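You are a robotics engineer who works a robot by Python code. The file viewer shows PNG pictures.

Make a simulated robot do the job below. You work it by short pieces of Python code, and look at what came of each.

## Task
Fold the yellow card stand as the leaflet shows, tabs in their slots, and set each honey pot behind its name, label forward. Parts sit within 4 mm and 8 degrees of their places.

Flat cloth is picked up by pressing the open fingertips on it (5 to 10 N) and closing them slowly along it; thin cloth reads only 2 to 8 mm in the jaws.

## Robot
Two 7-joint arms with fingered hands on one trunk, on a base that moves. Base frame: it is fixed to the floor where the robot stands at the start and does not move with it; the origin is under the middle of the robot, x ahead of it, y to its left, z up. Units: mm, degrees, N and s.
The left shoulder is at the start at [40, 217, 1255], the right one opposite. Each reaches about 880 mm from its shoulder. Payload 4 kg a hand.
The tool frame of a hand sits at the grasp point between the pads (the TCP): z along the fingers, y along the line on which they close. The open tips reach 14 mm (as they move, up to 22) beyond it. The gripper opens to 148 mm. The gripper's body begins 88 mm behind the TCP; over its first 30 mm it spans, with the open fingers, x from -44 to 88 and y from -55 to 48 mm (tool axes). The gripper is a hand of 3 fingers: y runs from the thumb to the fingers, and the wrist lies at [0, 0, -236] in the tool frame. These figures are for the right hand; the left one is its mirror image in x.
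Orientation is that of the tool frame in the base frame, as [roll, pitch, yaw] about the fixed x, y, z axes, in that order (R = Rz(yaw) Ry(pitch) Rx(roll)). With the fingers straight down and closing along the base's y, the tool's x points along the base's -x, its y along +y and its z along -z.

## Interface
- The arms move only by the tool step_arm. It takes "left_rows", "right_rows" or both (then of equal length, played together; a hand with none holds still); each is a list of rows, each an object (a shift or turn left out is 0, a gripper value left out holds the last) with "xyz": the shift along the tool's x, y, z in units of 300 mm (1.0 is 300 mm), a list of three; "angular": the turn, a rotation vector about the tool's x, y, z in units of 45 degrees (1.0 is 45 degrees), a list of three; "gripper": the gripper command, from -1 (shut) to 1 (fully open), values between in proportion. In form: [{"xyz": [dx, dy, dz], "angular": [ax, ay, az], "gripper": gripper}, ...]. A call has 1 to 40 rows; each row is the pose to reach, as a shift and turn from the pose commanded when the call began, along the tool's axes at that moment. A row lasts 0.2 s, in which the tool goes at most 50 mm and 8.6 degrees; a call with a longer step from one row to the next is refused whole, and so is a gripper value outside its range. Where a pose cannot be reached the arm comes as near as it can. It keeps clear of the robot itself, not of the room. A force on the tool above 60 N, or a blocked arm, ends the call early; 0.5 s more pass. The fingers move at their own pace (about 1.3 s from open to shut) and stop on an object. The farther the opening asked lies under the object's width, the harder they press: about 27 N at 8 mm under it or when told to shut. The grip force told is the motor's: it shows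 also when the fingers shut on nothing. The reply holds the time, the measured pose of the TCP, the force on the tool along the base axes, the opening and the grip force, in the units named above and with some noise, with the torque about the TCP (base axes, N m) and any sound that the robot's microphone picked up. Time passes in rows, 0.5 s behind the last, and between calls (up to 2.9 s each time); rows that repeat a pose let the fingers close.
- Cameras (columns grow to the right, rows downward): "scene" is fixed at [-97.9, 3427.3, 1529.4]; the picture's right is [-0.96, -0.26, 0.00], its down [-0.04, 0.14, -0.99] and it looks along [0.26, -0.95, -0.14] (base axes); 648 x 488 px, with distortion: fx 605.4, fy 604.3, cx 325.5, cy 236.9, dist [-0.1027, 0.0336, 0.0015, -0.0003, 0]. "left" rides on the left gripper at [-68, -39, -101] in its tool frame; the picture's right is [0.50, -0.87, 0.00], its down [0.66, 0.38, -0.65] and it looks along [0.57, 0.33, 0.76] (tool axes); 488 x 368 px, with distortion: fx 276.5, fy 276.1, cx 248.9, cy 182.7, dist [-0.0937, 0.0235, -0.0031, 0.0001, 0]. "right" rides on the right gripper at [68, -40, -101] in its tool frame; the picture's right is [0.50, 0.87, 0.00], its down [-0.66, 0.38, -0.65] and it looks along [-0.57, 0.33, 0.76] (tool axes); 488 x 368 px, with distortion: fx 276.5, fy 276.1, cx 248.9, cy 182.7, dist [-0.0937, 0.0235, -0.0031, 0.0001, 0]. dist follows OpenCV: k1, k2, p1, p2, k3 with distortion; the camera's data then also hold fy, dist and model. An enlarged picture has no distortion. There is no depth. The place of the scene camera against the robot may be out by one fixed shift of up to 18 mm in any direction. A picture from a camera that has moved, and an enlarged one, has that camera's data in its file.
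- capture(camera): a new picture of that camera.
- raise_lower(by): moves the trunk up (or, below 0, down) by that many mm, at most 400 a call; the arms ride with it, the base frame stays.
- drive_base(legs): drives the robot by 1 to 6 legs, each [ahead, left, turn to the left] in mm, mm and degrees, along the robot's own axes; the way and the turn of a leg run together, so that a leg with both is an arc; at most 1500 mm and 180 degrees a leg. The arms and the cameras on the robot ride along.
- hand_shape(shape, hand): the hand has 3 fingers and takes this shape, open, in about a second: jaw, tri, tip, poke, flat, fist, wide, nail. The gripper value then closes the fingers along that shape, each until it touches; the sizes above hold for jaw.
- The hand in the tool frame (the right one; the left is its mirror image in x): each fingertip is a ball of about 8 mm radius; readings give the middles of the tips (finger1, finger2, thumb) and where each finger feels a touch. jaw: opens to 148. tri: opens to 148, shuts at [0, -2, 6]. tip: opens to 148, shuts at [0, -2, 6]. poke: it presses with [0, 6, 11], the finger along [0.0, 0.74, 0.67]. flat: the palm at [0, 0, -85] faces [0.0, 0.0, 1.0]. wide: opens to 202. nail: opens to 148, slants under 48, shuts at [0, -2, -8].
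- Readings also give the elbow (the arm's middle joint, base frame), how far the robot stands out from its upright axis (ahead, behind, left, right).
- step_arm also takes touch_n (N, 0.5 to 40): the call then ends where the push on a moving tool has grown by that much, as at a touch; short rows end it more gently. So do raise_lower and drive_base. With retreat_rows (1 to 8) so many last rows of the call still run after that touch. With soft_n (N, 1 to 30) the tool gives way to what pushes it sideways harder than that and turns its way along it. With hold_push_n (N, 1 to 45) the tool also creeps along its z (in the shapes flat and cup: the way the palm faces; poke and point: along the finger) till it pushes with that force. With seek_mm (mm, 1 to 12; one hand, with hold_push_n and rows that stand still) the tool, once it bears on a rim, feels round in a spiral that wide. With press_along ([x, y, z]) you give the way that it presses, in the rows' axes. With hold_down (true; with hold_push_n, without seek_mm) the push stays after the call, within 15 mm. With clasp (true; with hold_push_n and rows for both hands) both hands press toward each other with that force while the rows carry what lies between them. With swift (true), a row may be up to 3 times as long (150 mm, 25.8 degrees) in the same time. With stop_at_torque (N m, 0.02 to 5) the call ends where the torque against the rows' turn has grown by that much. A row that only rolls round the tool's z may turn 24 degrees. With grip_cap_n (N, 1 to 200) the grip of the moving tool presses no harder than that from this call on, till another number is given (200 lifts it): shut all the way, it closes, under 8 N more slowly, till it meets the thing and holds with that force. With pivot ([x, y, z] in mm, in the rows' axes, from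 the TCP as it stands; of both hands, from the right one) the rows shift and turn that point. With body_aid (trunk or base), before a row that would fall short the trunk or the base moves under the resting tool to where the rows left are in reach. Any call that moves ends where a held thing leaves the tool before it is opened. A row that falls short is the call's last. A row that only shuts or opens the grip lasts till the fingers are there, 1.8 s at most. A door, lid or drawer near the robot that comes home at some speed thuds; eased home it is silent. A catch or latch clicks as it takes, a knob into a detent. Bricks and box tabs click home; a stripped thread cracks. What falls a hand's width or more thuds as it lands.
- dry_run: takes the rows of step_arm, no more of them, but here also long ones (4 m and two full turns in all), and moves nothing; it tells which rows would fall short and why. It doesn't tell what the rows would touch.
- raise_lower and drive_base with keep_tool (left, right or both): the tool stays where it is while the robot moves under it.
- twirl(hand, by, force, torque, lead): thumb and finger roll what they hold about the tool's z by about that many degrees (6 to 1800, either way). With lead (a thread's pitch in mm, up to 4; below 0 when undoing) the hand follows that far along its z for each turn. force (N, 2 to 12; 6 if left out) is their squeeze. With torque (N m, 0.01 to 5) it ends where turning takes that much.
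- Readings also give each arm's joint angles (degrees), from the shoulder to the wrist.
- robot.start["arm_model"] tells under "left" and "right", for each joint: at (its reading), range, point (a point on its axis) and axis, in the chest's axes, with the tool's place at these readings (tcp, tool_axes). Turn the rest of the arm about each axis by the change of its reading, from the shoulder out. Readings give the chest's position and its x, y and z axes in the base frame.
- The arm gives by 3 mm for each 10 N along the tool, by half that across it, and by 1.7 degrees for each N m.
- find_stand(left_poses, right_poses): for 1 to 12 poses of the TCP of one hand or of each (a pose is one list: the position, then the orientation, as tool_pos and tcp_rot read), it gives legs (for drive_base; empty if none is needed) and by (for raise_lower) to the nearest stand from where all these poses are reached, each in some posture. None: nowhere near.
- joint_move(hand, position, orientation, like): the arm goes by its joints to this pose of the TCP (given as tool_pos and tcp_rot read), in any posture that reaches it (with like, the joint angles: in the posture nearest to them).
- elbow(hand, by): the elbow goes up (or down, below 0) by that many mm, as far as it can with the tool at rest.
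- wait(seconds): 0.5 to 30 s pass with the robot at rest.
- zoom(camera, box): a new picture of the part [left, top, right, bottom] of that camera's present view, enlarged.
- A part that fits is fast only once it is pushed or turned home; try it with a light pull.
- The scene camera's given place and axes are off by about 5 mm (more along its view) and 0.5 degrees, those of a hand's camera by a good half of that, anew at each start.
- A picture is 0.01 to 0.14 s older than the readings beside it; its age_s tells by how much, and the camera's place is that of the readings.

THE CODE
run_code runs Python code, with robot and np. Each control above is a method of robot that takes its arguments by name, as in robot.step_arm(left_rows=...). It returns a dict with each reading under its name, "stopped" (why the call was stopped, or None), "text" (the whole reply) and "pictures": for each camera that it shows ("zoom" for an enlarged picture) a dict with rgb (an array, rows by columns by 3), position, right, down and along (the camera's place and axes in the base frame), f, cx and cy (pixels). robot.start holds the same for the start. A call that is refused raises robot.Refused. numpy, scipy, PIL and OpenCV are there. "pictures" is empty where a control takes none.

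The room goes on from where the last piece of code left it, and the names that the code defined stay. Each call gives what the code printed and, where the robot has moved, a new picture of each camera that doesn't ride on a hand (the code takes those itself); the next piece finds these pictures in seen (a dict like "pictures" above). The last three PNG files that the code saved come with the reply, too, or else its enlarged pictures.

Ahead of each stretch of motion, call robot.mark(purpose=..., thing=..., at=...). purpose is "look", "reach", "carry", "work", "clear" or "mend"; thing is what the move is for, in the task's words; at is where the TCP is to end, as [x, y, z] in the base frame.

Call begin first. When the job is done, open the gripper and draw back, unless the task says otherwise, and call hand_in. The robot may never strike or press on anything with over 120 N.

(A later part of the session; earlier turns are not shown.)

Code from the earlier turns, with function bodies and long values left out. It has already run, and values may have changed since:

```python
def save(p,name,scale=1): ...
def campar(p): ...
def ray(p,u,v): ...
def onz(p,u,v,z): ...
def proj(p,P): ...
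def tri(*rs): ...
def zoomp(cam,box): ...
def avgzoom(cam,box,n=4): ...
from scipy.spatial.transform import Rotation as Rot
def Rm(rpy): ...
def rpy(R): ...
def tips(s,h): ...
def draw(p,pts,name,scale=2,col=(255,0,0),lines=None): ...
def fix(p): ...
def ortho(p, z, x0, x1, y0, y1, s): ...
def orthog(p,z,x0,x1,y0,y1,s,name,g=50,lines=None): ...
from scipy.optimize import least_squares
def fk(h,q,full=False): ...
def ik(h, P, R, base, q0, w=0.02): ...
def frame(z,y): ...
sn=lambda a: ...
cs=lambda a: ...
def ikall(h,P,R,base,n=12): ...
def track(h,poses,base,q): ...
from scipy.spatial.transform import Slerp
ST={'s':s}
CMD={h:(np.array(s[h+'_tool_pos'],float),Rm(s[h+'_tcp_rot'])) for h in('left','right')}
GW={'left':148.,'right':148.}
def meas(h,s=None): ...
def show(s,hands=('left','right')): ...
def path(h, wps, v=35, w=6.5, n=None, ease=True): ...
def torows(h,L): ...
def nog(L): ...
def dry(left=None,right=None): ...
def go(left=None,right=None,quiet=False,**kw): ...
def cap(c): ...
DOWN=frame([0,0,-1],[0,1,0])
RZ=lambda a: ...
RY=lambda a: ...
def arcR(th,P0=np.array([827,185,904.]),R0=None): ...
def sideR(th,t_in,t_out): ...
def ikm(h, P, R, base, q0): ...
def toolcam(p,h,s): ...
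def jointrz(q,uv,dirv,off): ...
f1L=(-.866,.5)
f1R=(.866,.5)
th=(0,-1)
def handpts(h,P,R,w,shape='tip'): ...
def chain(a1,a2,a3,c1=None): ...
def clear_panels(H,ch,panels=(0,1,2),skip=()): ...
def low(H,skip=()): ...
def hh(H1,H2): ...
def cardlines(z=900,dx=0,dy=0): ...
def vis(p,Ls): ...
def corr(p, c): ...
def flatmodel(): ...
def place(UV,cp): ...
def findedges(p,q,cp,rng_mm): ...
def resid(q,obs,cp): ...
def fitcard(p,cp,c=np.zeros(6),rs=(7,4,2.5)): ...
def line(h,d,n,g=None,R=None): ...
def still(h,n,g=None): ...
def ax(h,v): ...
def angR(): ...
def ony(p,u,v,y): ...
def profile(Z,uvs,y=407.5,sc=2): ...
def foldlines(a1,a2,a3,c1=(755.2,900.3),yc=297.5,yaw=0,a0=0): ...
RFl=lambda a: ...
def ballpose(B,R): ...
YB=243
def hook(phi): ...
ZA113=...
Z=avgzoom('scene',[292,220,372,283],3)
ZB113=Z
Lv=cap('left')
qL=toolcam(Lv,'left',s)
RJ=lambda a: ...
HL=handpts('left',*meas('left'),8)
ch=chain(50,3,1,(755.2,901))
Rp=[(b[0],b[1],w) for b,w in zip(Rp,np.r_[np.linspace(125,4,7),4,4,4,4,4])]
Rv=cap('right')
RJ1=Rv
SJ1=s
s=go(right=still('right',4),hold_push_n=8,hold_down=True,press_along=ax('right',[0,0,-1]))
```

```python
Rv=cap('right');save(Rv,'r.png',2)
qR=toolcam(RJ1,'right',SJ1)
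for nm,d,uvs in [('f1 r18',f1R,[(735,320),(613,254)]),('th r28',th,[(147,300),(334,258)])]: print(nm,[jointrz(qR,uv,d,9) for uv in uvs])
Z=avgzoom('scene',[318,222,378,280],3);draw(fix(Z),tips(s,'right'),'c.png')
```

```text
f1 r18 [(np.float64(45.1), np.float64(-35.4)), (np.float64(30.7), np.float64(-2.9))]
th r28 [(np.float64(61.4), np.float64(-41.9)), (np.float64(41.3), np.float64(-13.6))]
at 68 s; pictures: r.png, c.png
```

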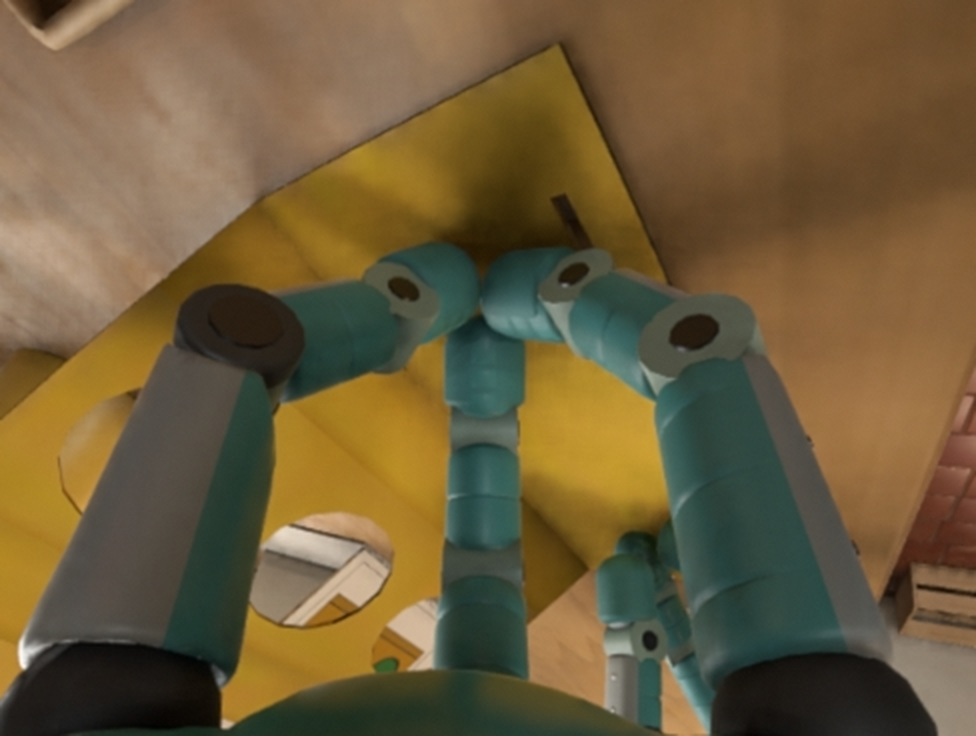

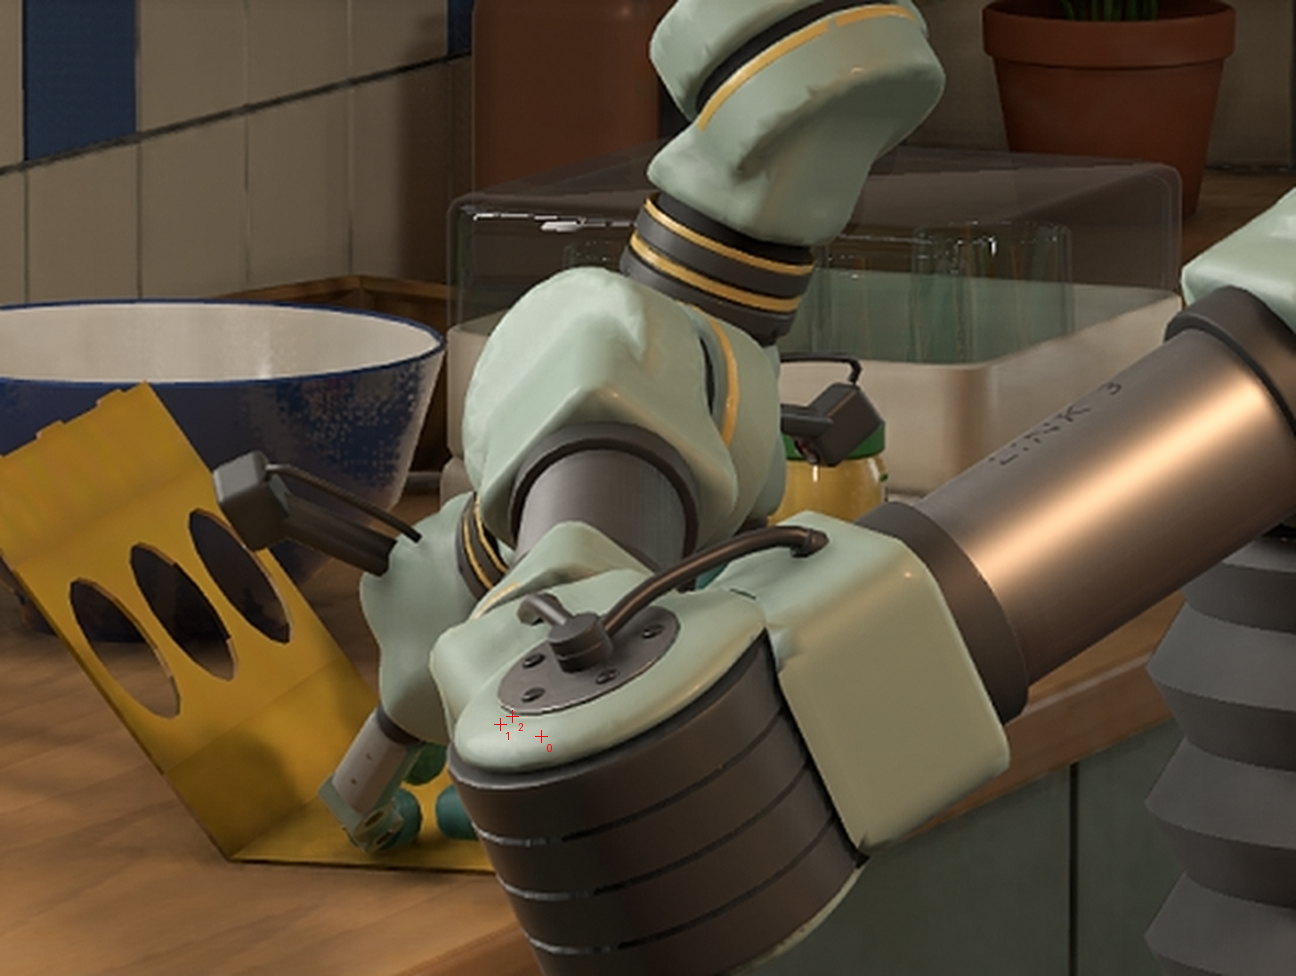

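```python
def handpts(h,P,R,w,shape='tip'):
    r=w/2+8
    J=np.array([(36,-88),(np.interp(r,[8,32,82],[43,57,66]),-42),(np.interp(r,[8,32,82],[22,44,78]),-12),(r+1.5,5)],float);out=[]
    for nm,d in (('fA',(.866,.5)),('fB',(-.866,.5)),('th',(0,-1))):
        for i in range(3):
            for t in np.linspace(0,1,5):
                a=J[i]*(1-t)+J[i+1]*t;out.append((nm+str(i),[a[0]*d[0],a[0]*d[1],a[1]],10 if i<2 else 9))
        for z in(-100,-120): out.append(('palm',[d[0]*31,d[1]*31,z],23))
    for z in(-105,-130): out.append(('palm',[0,0,z],40))
    for z in(-160,-185): out.append(('neck',[0,0,z],32))
    out.append(('wrist',[0,0,-236],58))
    sx=1 if h=='right' else -1
    out.append(('cam',[sx*72,-42,-108],20))
    return [a[0] for a in out],np.array(P)+np.array([a[1] for a in out])@R.T,np.array([a[2] for a in out])
YL,YR=407.5,187.5
C1L=np.array([755.0,901.2])   # crease 1 (x,z), middle of the card, in the left hand's readings
GRIP=np.array([0.866*2.9,0.5*2.9,6.])   # tool point that lies in the panel
def gripL(a1,a2,t_in,t_out,dy=0,s3=18,c1=None):
    ch=chain(a1,a2,0,C1L if c1 is None else c1);th=a1+a2
    xz=ch[2]-s3*np.array([cs(th),sn(th)])
    R=sideR(th,t_in,t_out)@Rm([0,0,60])
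    return np.array([xz[0],YL-8.5+dy,xz[1]])-R@GRIP,R
for a1,a2,ti,to in[(49,3,5,-11),(70,5,5,-9),(92,8,5,-3),(92,30,5,5),(92,55,5,15),(92,84,5,25),(90,90,5,25)]:
    P,R=gripL(a1,a2,ti,to);H=handpts('left',P,R,8)
    print(a1,a2,P,low(H)[:3],'R clear',clear_panels(handpts('right',*meas('right'),4),chain(a1,a2,0,C1L)))
P,R=gripL(49,3,5,-11,26);print(low(handpts('left',P,R,30))[:3])
CMD['left']=meas('left')
Rm1=Slerp([0,1],Rot.from_matrix([CMD['left'][1],R]))([.08,.45]).as_matrix()
Lp=path('left',[([704,378,938],Rm1[0],10),([745,432,965],Rm1[1],24),(P,R,30)],n=15)
print([(clear_panels(handpts('left',*a),chain(49,3,1,C1L))[0],low(handpts('left',*a))[0][1]) for a in Lp])
t=dry(left=Lp+[gripL(a1,a2,ti,to)+(None,) for a1,a2,ti,to in[(49,3,5,-11),(60,4,5,-10),(70,5,5,-9),(81,7,5,-6),(92,8,5,-3),(92,19,5,1),(92,30,5,5),(92,42,5,10),(92,55,5,15),(92,70,5,20),(92,84,5,25),(90,90,5,25)]])
```

```text
49 3 [816.98 405.42 975.  ] [('cam', 26.0), ('fB0', 28.5), ('fB1', 28.5)] R clear (39.4, 'th2', 0)
70 5 [784.51 405.36 992.92] [('fB0', 44.8), ('fB1', 44.8), ('palm', 52.7)] R clear (39.4, 'th2', 0)
92 8 [745.34 405.12 997.  ] [('fB0', 55.7), ('fB1', 55.7), ('wrist', 57.1)] R clear (32.1, 'fB1', 1)
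92 30 [723.   404.7  989.61] [('wrist', 59.9), ('fA0', 61.0), ('fA1', 61.0)] R clear (-4.2, 'palm', 2)
92 55 [702.86 404.03 972.09] [('fA0', 37.0), ('fA1', 37.0), ('fA2', 45.8)] R clear (-22.9, 'palm', 2)
92 84 [690.81 403.2  943.37] [('fA0', 10.4), ('fA1', 10.4), ('fA2', 16.4)] R clear (-8.6, 'th1', 1)
90 90 [691.43 403.2  938.96] [('fA0', 5.6), ('fA1', 5.6), ('fA2', 11.8)] R clear (-10.4, 'fA1', 2)
[('fB0', 22.3), ('fB1', 22.3), ('cam', 26.0)]
[(37.7, 14.6), (40.2, 21.9), (40.3, 26.9), (38.5, 31.0), (37.6, 34.1), (37.0, 35.2), (34.0, 34.9), (29.3, 34.1), (23.8, 32.2), (17.7, 30.4), (12.7, 28.6), (9.7, 26.9), (9.2, 25.3), (11.0, 23.8), (14.7, 22.3)]
every row is in reach
left fingertips at the last pose, as now bent (base frame): [[702.0, 397.0, 934.0], [690.0, 405.0, 918.0], [681.0, 395.0, 935.0]]
at 68 s; pictures: scene
```

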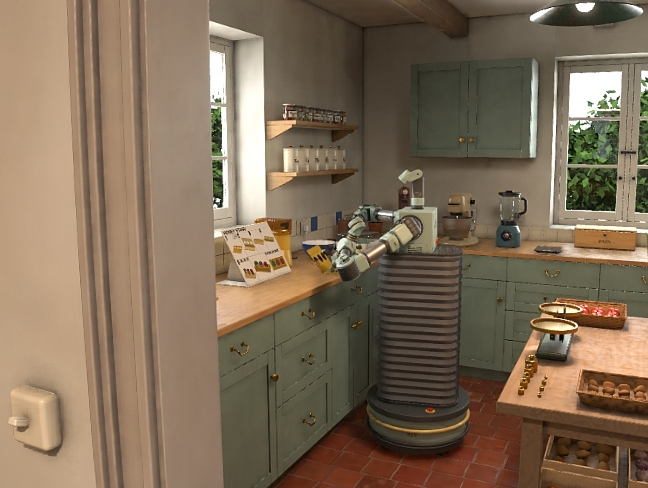

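```python
robot.mark(purpose='reach',thing='yellow card stand: left edge of the holed panel',at=[817,405,975])
s=go(left=Lp,grip_cap_n=200)
print(s['left_elbow'])
Lv=cap('left');LP1=Lv;SL1=s;draw(Lv,tips(s,'left'),'l.png',3,lines=vis(Lv,foldlines(49,3,1,C1L,297.5)))
Z=avgzoom('scene',[292,220,372,283],2);draw(fix(Z),tips(s,'left'),'c.png')
```

```text
t 71.7 stopped: None
  left pos [816.6, 431.8, 966.6] rot [-118.0, -65.2, -148.7] F [-0.5, -0.2, 0.4] M [-0.01, 0.01, 0.03] w 29.2 gf 0.1
    tips [[-20.4, 10.5, 6.3], [19.8, 11.9, 5.5], [0.0, -22.8, 6.0]] q [50.6, 37.7, -46.7, 79.7, -71.2, 71.0, -25.0]
  > right_still pressing with: 8
  > right_touch: [[8.0, 3.7, 15.5], -, -]
  > left joints allow a turn about the tool's z of: [140.0, -260.0]
[531.4, 766.0, 988.3]
at 72 s; pictures: scene, l.png, c.png
```

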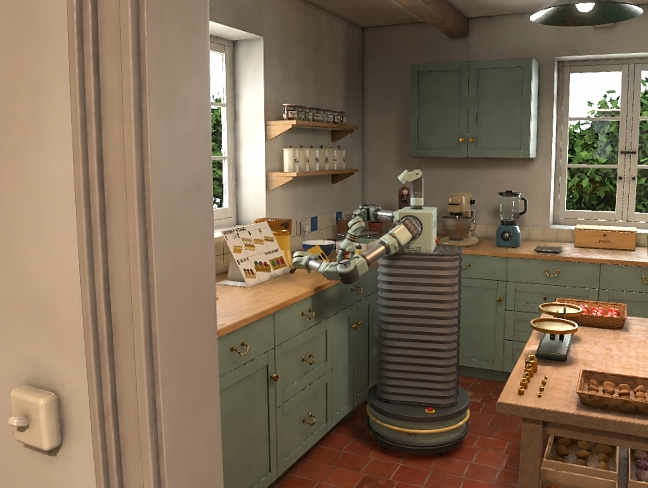

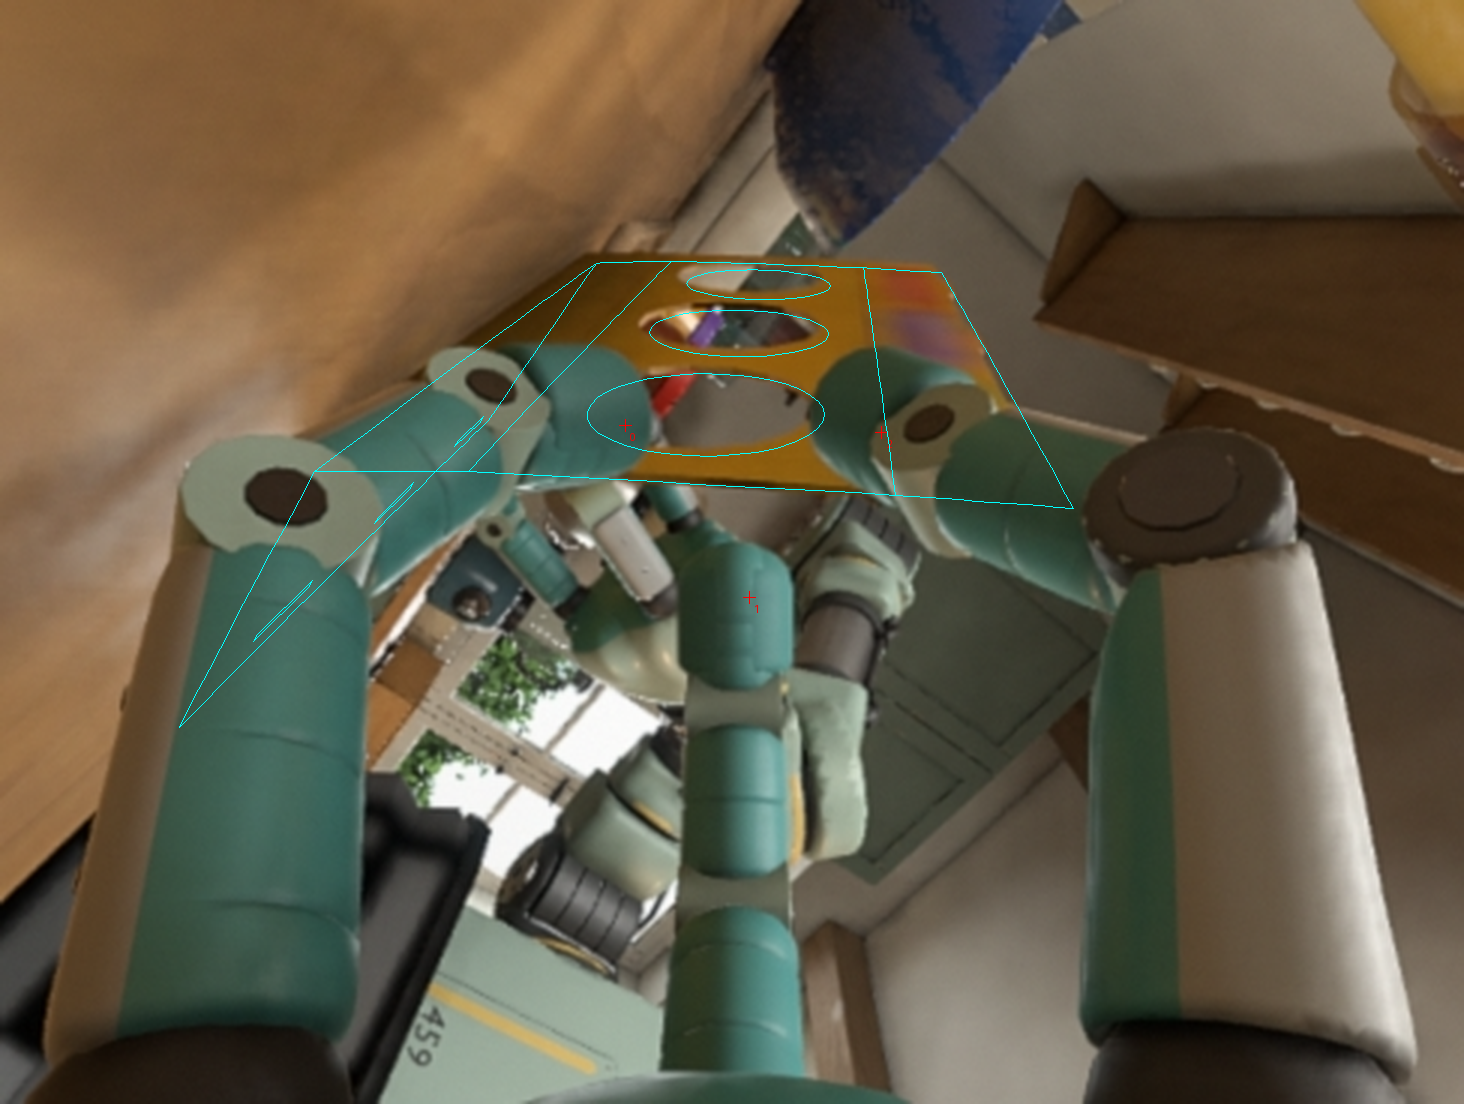

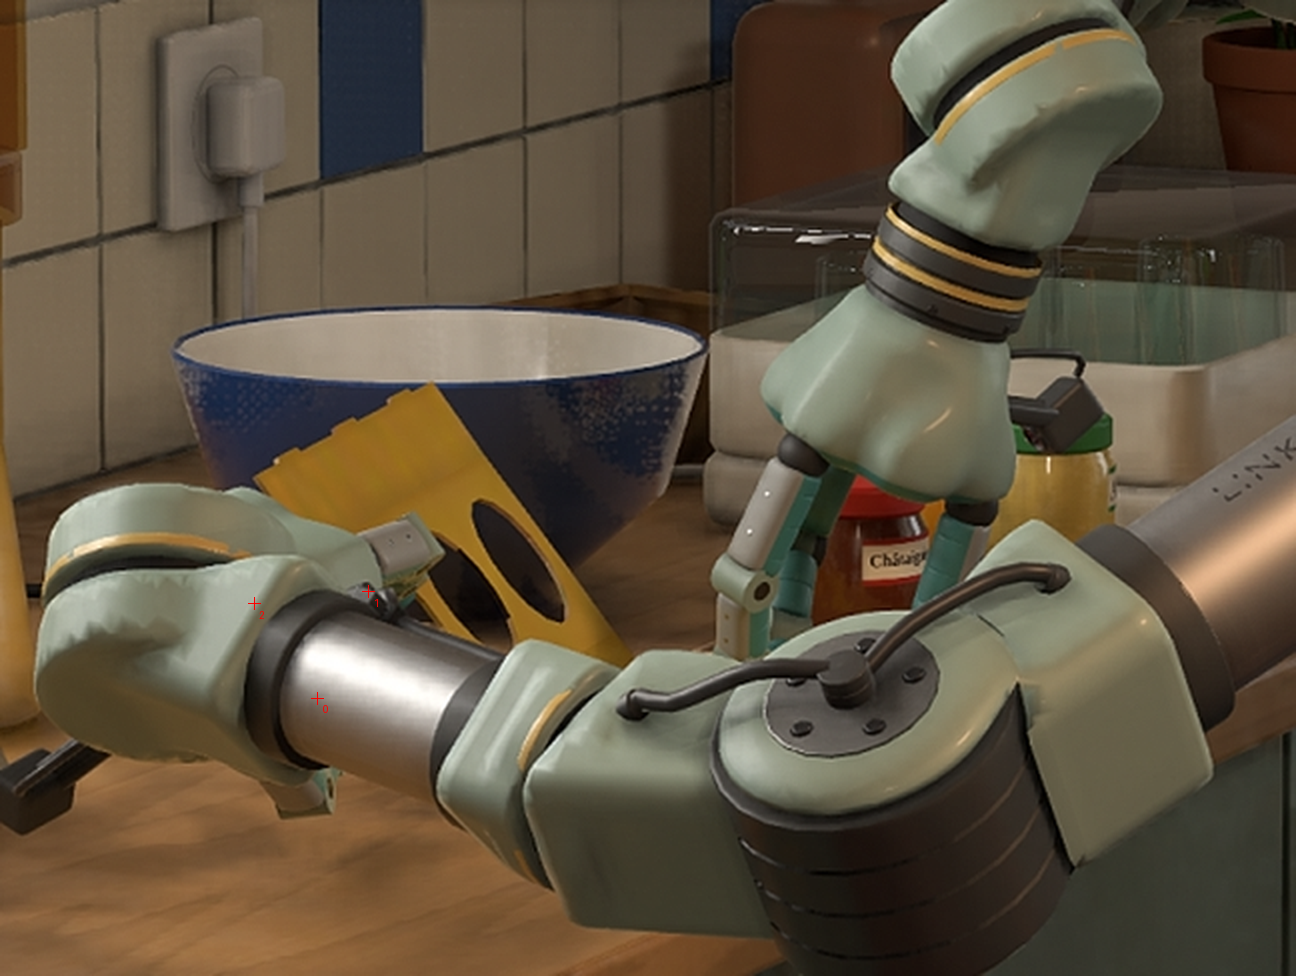

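```python
CMD['left']=meas('left')
P,R=gripL(49,3,5,-11)
Lp=path('left',[(P+[0,17,-1],R,30),(P,R,26)],n=6)
s=go(left=Lp)
Lv=avgzoom('left',[130,60,360,240],2);draw(Lv,tips(s,'left'),'a.png',2,lines=vis(Lv,foldlines(49,3,1,C1L,297.5)))
s=go(left=still('left',1,0),grip_cap_n=25)
Lv=avgzoom('left',[130,60,360,240],2);draw(Lv,tips(s,'left'),'l.png',2,lines=vis(Lv,foldlines(49,3,1,C1L,297.5)))
Rv=cap('right');save(Rv,'r.png',2)
def touches(s,h):
    import re,ast
    for ln in s['text'].split('\n'):
        if ln.startswith(h+'_touch'):
            T=ast.literal_eval(re.sub(r'-(?=[,\]])','None',ln.split(':',1)[1].strip()));P,R=meas(h,s)
            return [None if t is None else (P+R@np.array(t)).round(1) for t in T]
print(touches(s,'left'),tips(s,'left'))
```

```text
t 73.4 stopped: None
  left pos [816.8, 406.2, 974.5] rot [-115.3, -64.9, -151.1] F [0.5, 0.4, -1.5] M [-0.01, 0.02, 0.01] w 26.6 gf 0.2
    tips [[-19.5, 11.6, 5.2], [18.5, 10.6, 5.9], [-0.3, -20.5, 5.7]] q [50.9, 35.4, -47.0, 81.4, -71.9, 67.6, -21.9]
  > right_still pressing with: 8
  > right_touch: [[8.1, 4.2, 15.4], -, -]
  > left joints allow a turn about the tool's z of: [150.0, -260.0]
t 74.9 stopped: None
  left pos [817.0, 406.7, 974.5] rot [-115.3, -64.9, -151.1] F [1.0, -0.3, 0.9] M [-0.03, -0.01, 0.0] w 0.0 gf 22.4
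    tips [[-6.7, 3.7, 7.4], [10.4, 6.2, 7.4], [-0.4, -7.0, 6.5]] q [50.9, 35.5, -47.0, 81.4, -71.9, 67.6, -21.9]
  > left_mean force: [0.16, 0.2, 0.22]
  > left_touch: [-, [4.9, 3.3, 8.3], -]
  > right_mean force: [1.52, -1.57, 7.66]
  > right_still pressing with: 8
  > right_touch: [[8.4, 4.0, 14.2], -, -]
  > left joints allow a turn about the tool's z of: [150.0, -260.0]
[None, array([812.9, 397.5, 976.2]), None] [[816.8  400.75 965.67]
 [808.14 397.19 980.2 ]
 [824.25 400.57 975.64]]
at 75 s; pictures: scene, a.png, l.png, r.png
```

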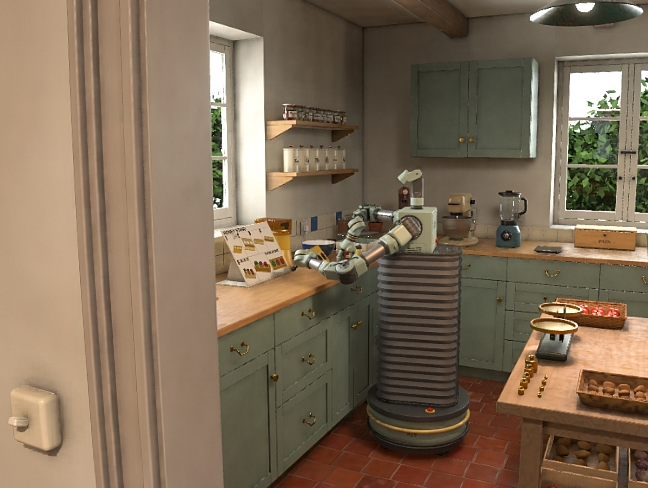

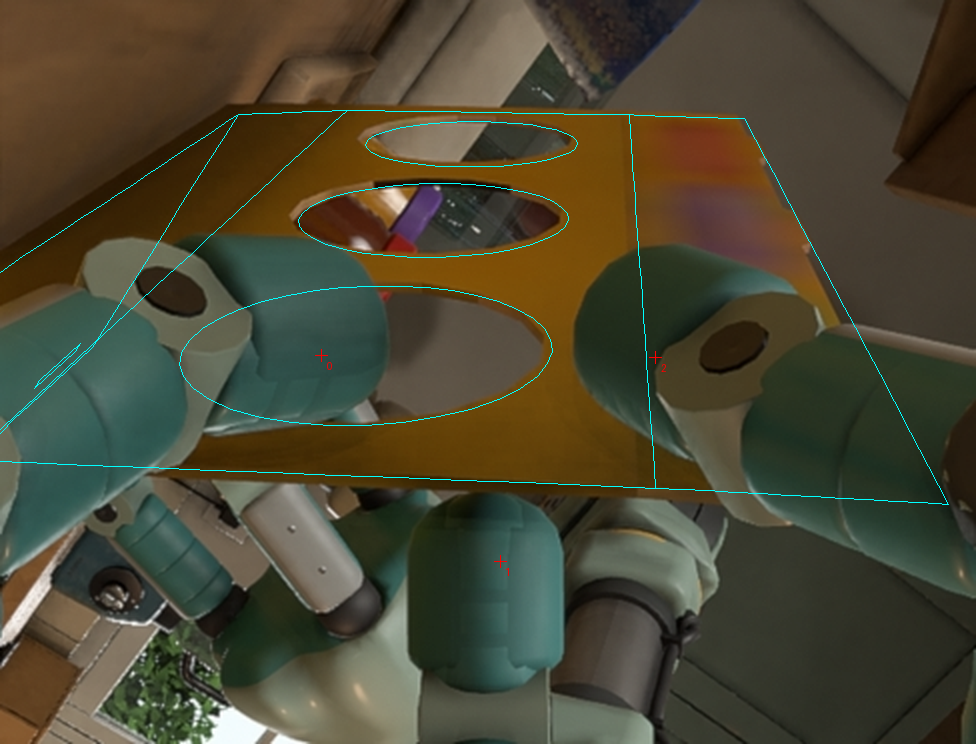

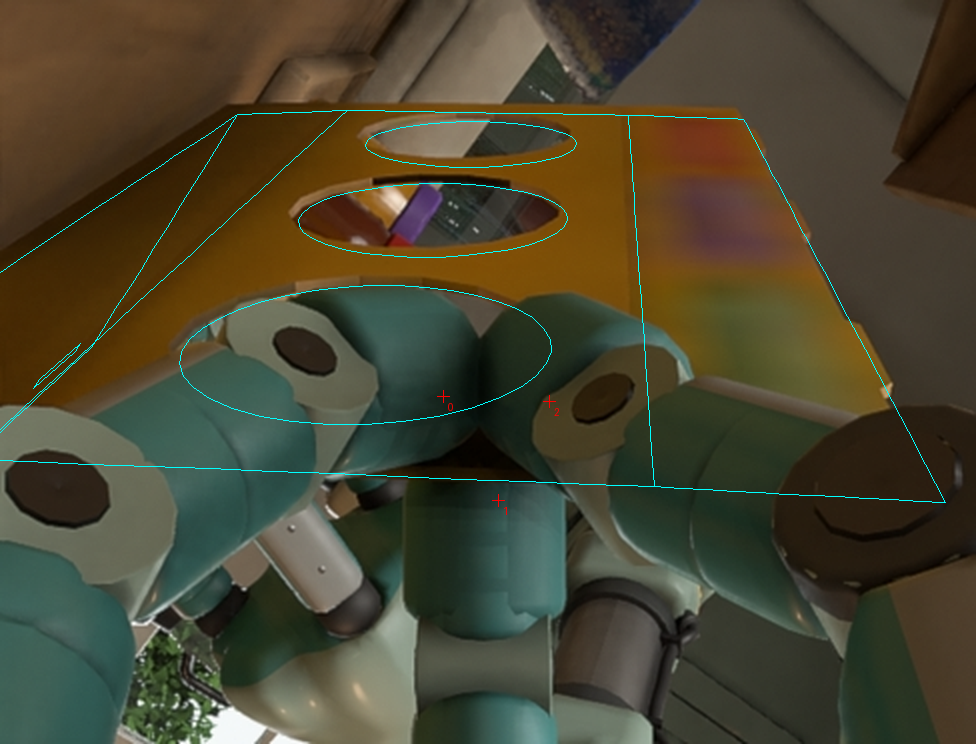

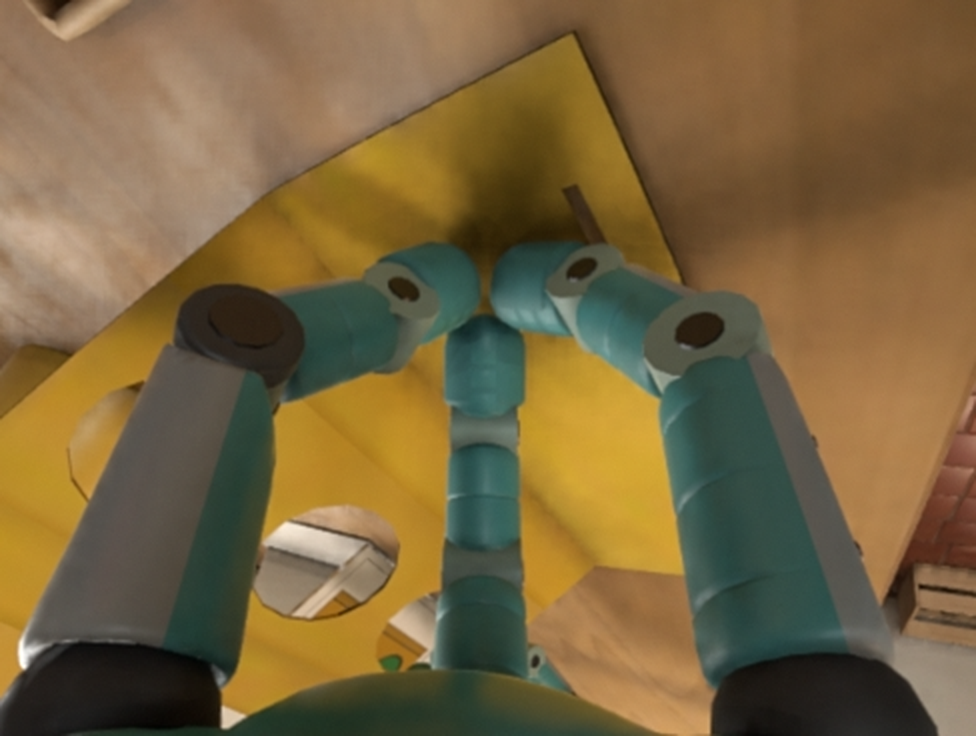

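```python
s=robot.wait(seconds=.6);ST['s']=s;show(s,['left'])
Z=avgzoom('right',[200,230,340,335],2);save(Z,'r.png',2)
```

```text
t 75.5 stopped: None
  left pos [816.5, 405.7, 974.4] rot [-115.3, -65.0, -151.2] F [-1.1, -1.7, 0.6] M [-0.02, 0.04, -0.06] w 0.0 gf 25.0
    tips [[-4.7, 3.3, 4.7], [7.9, 4.8, 4.3], [0.3, -4.5, 5.2]] q [50.9, 35.4, -47.0, 81.3, -71.9, 67.7, -22.0]
  > left_mean force: [-0.69, -0.94, 0.41]
  > left_touch: [-, [3.9, 3.2, 5.4], [1.6, -2.3, 5.1]]
  > right_mean force: [1.48, -1.07, 7.21]
  > right_still pressing with: 8
  > right_touch: [[8.0, 3.5, 14.6], -, -]
at 75 s; pictures: scene, r.png
```

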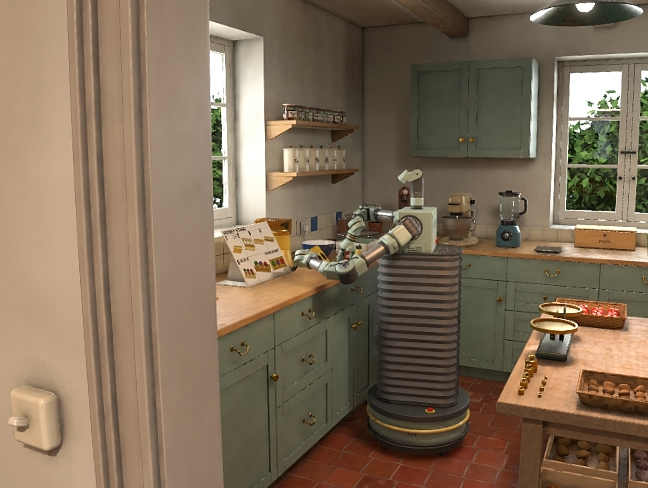

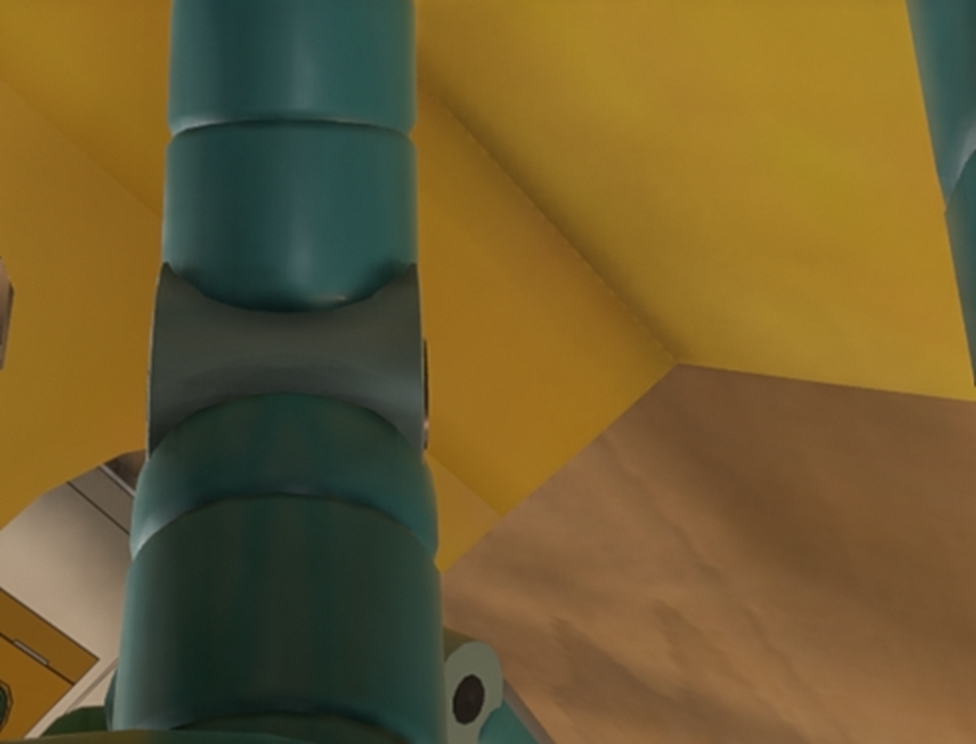

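```python
robot.mark(purpose='work',thing='yellow card stand: back wall upright',at=[745,405,997])
def Lrow(a1,a2,ti,to,**k): return gripL(a1,a2,ti,to,**k)+(None,)
Lp=[Lrow(a,np.interp(a,[49,92],[3,9]),5,np.interp(a,[49,92],[-11,-3])) for a in(51,55,61,67,73,79,85,89,92,92,92)]
s=go(left=Lp)
Lv=cap('left');draw(Lv,tips(s,'left'),'l.png',3,lines=vis(Lv,foldlines(92,9,0,C1L,297.5)))
Rv=cap('right');draw(Rv,None,'r.png',2,lines=vis(Rv,foldlines(92,9,0,(757,900.3),293)))
```

```text
t 77.8 stopped: None
  left pos [743.9, 406.5, 997.7] rot [-94.4, -18.6, -174.8] F [0.5, -1.1, 1.2] M [-0.02, 0.02, -0.01] w 0.5 gf 24.5
    tips [[-5.1, 3.8, 5.6], [7.9, 4.8, 4.3], [0.3, -4.5, 5.2]] q [39.1, 39.1, -37.0, 98.6, -71.9, 64.0, -64.3]
  > left_mean force: [0.19, -0.4, 0.05]
  > left_touch: [-, [3.4, 3.6, 5.1], [1.3, -2.2, 4.7]]
  > right_mean force: [0.65, 0.14, 8.01]
  > right_still pressing with: 8
  > right_touch: [[8.8, 3.2, 15.3], -, -]
  > left joints allow a turn about the tool's z of: [110.0, -320.0]
at 78 s; pictures: scene, l.png, r.png
```

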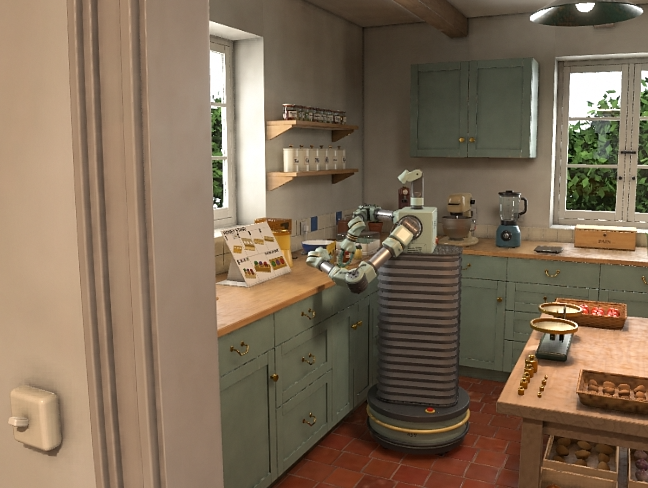

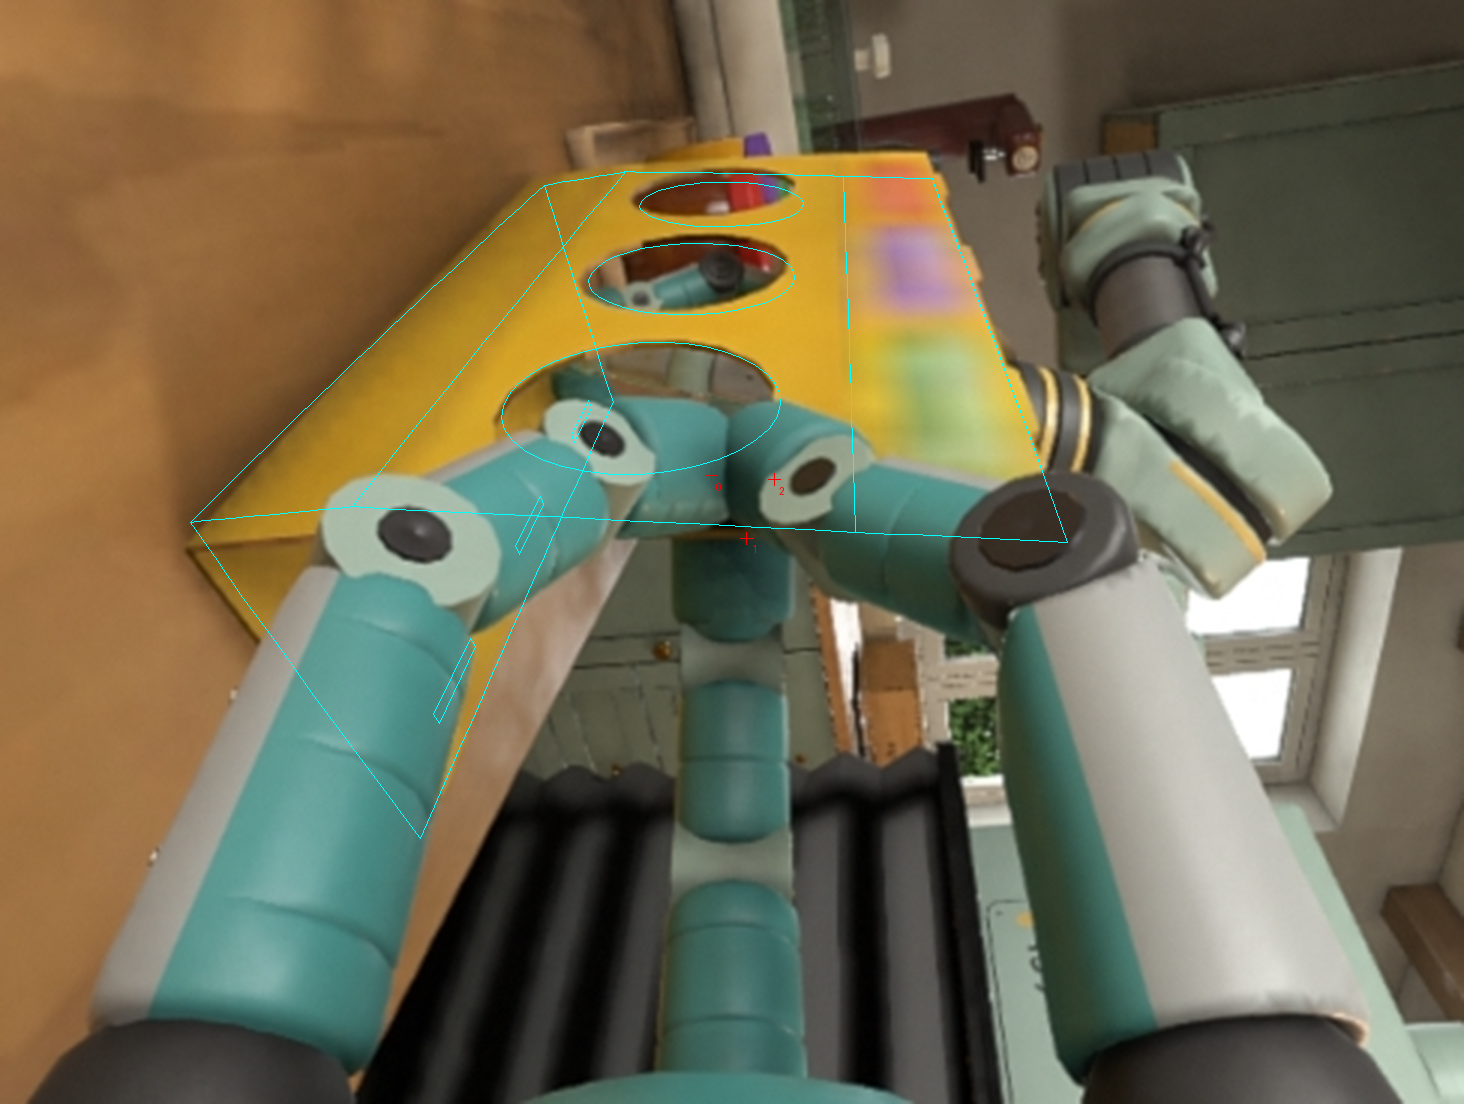

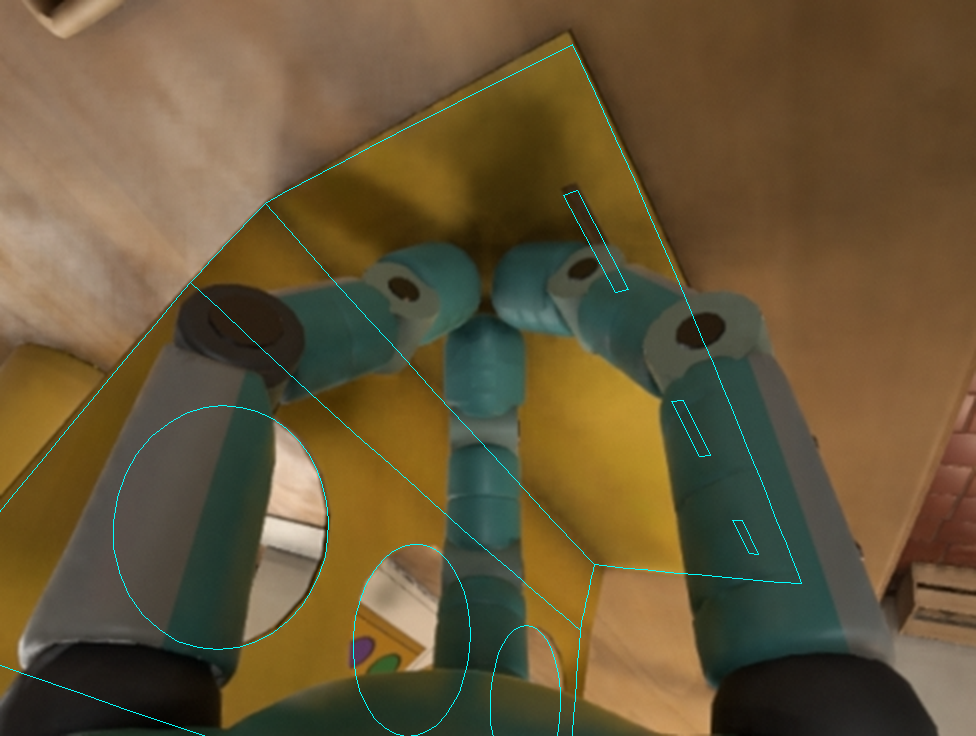

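```python
LB,LW,LT,LF=94.5,32.6,81.2,32.5
def cardcurves(x):
    # x: crease-1 middle (x,y,z), yaw, roll, base pitch a0, a1,a2,a3 ; names of edges
    cx,cy,cz,yaw,roll,a0,a1,a2,a3=x
    ch=np.vstack([[-LB*cs(a0),-LB*sn(a0)],chain(a0+a1,a2,a3,(0,0))]);Q=Rm([roll,0,yaw]);C={}
    def W(xz,v):
        xz=np.atleast_2d(xz);v=np.broadcast_to(v,len(xz));return np.stack([xz[:,0],v,xz[:,1]],1)@Q.T+[cx,cy,cz]
    for i,nm in enumerate('bwtf'):
        for sd,v in(('L',110),('R',-110)): C[nm+sd]=W(np.linspace(ch[i],ch[i+1],12),v)
    for i,nm in enumerate(('c0','c1','c2','c3','c4')): C[nm]=W(np.tile(ch[i],(25,1)),np.linspace(-110,110,25))
    m=(ch[2]+ch[3])/2;u=(ch[3]-ch[2])/LT;a=np.radians(np.arange(17)*22.5+11.25);e=ch[0]/LB
    for k,v in(('R',-70),('M',0),('L',70)):
        C['h'+k]=W(m+np.outer(27.5*np.cos(a),u),v+27.5*np.sin(a))
        C['s'+k]=W(np.outer([79.3,82.7,82.7,79.3,79.3],e),v+np.array([-14,-14,14,14,-14]))
    return C
def segd(q,uv):
    a=q[:-1];d=q[1:]-a;t=np.clip(((uv-a)*d).sum(1)/((d*d).sum(1)+1e-9),0,1);e=uv-a-d*t[:,None];i=np.argmin((e*e).sum(1))
    return np.linalg.norm(e[i])*np.sign(d[i,0]*e[i,1]-d[i,1]*e[i,0]+1e-12)
def fitfold(picks,x0,free,sig=None):
    # picks: (camera, scale, [(curve, u, v), ...])
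    x0=np.array(x0,float);free=list(free)
    def f(y):
        x=x0.copy();x[free]=y;C=cardcurves(x);r=[]
        for p,sc,L in picks:
            for names,u,v in L:
                for nm in names.split('+'):
                    Pn=C[nm]
                    if nm[0] not in 'hs': Pn=np.vstack([Pn[0]-(Pn[1]-Pn[0]),Pn,Pn[-1]+(Pn[-1]-Pn[-2])])
                    Pv=vis(p,[Pn]);Pn=Pv[0] if Pv else Pn
                    r.append(segd(proj(p,Pn),np.array([u/sc-.5,v/sc-.5]))*300/p['f'])
        if sig is not None: r+=list((y-x0[free])/np.array(sig))
        return np.array(r)
    o=least_squares(f,x0[free],loss='soft_l1',f_scale=.7,diff_step=None);x=x0.copy();x[free]=o.x
    return x,o.fun
CL=np.array([2.5,0,0,0,0,0.]);CR=np.array([3.5,0,0,0,0,0.])
Lq=corr(Lv,CL);Rq=corr(Rv,CR)
pl=[('c1+wL',187,543),('c1+wR',535,176),('c4+fR',926,153),('tR',750,158),('tR',640,164),('tL',735,533),('wL',310,534),('c4',1020,430),('c3',851,400),('c3',838,230),('hL',495,425),('hL',660,346),('hL',776,392),('hM',582,282),('hM',700,236),('hM',787,265),('hM',680,309),('hR',632,203),('hR',795,186),('bL',255,645),('c0',500,690)]
x,r=fitfold([(Lq,3,pl)],[755,297.5,901,0,0,0,92,9,0],[0,1,2,3,4,5,6,7,8]);print(x,np.abs(r).round(1));XF=x
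draw(Lq,None,'l.png',3,lines=vis(Lq,cardcurves(x).values()));draw(Rq,None,'r.png',2,lines=vis(Rq,cardcurves(x).values()))
```

```text
[755.29 299.67 901.93   1.86   0.27  -3.16  96.17   4.99   1.66] [0.1 0.3 0.3 0.1 0.1 0.9 0.1 0.4 0.  0.3 3.  1.7 0.5 0.3 1.1 0.2 1.1 0.3
 0.3 1.2 0.1 0.2 4.2 0.2]
at 78 s; pictures: l.png, r.png
```

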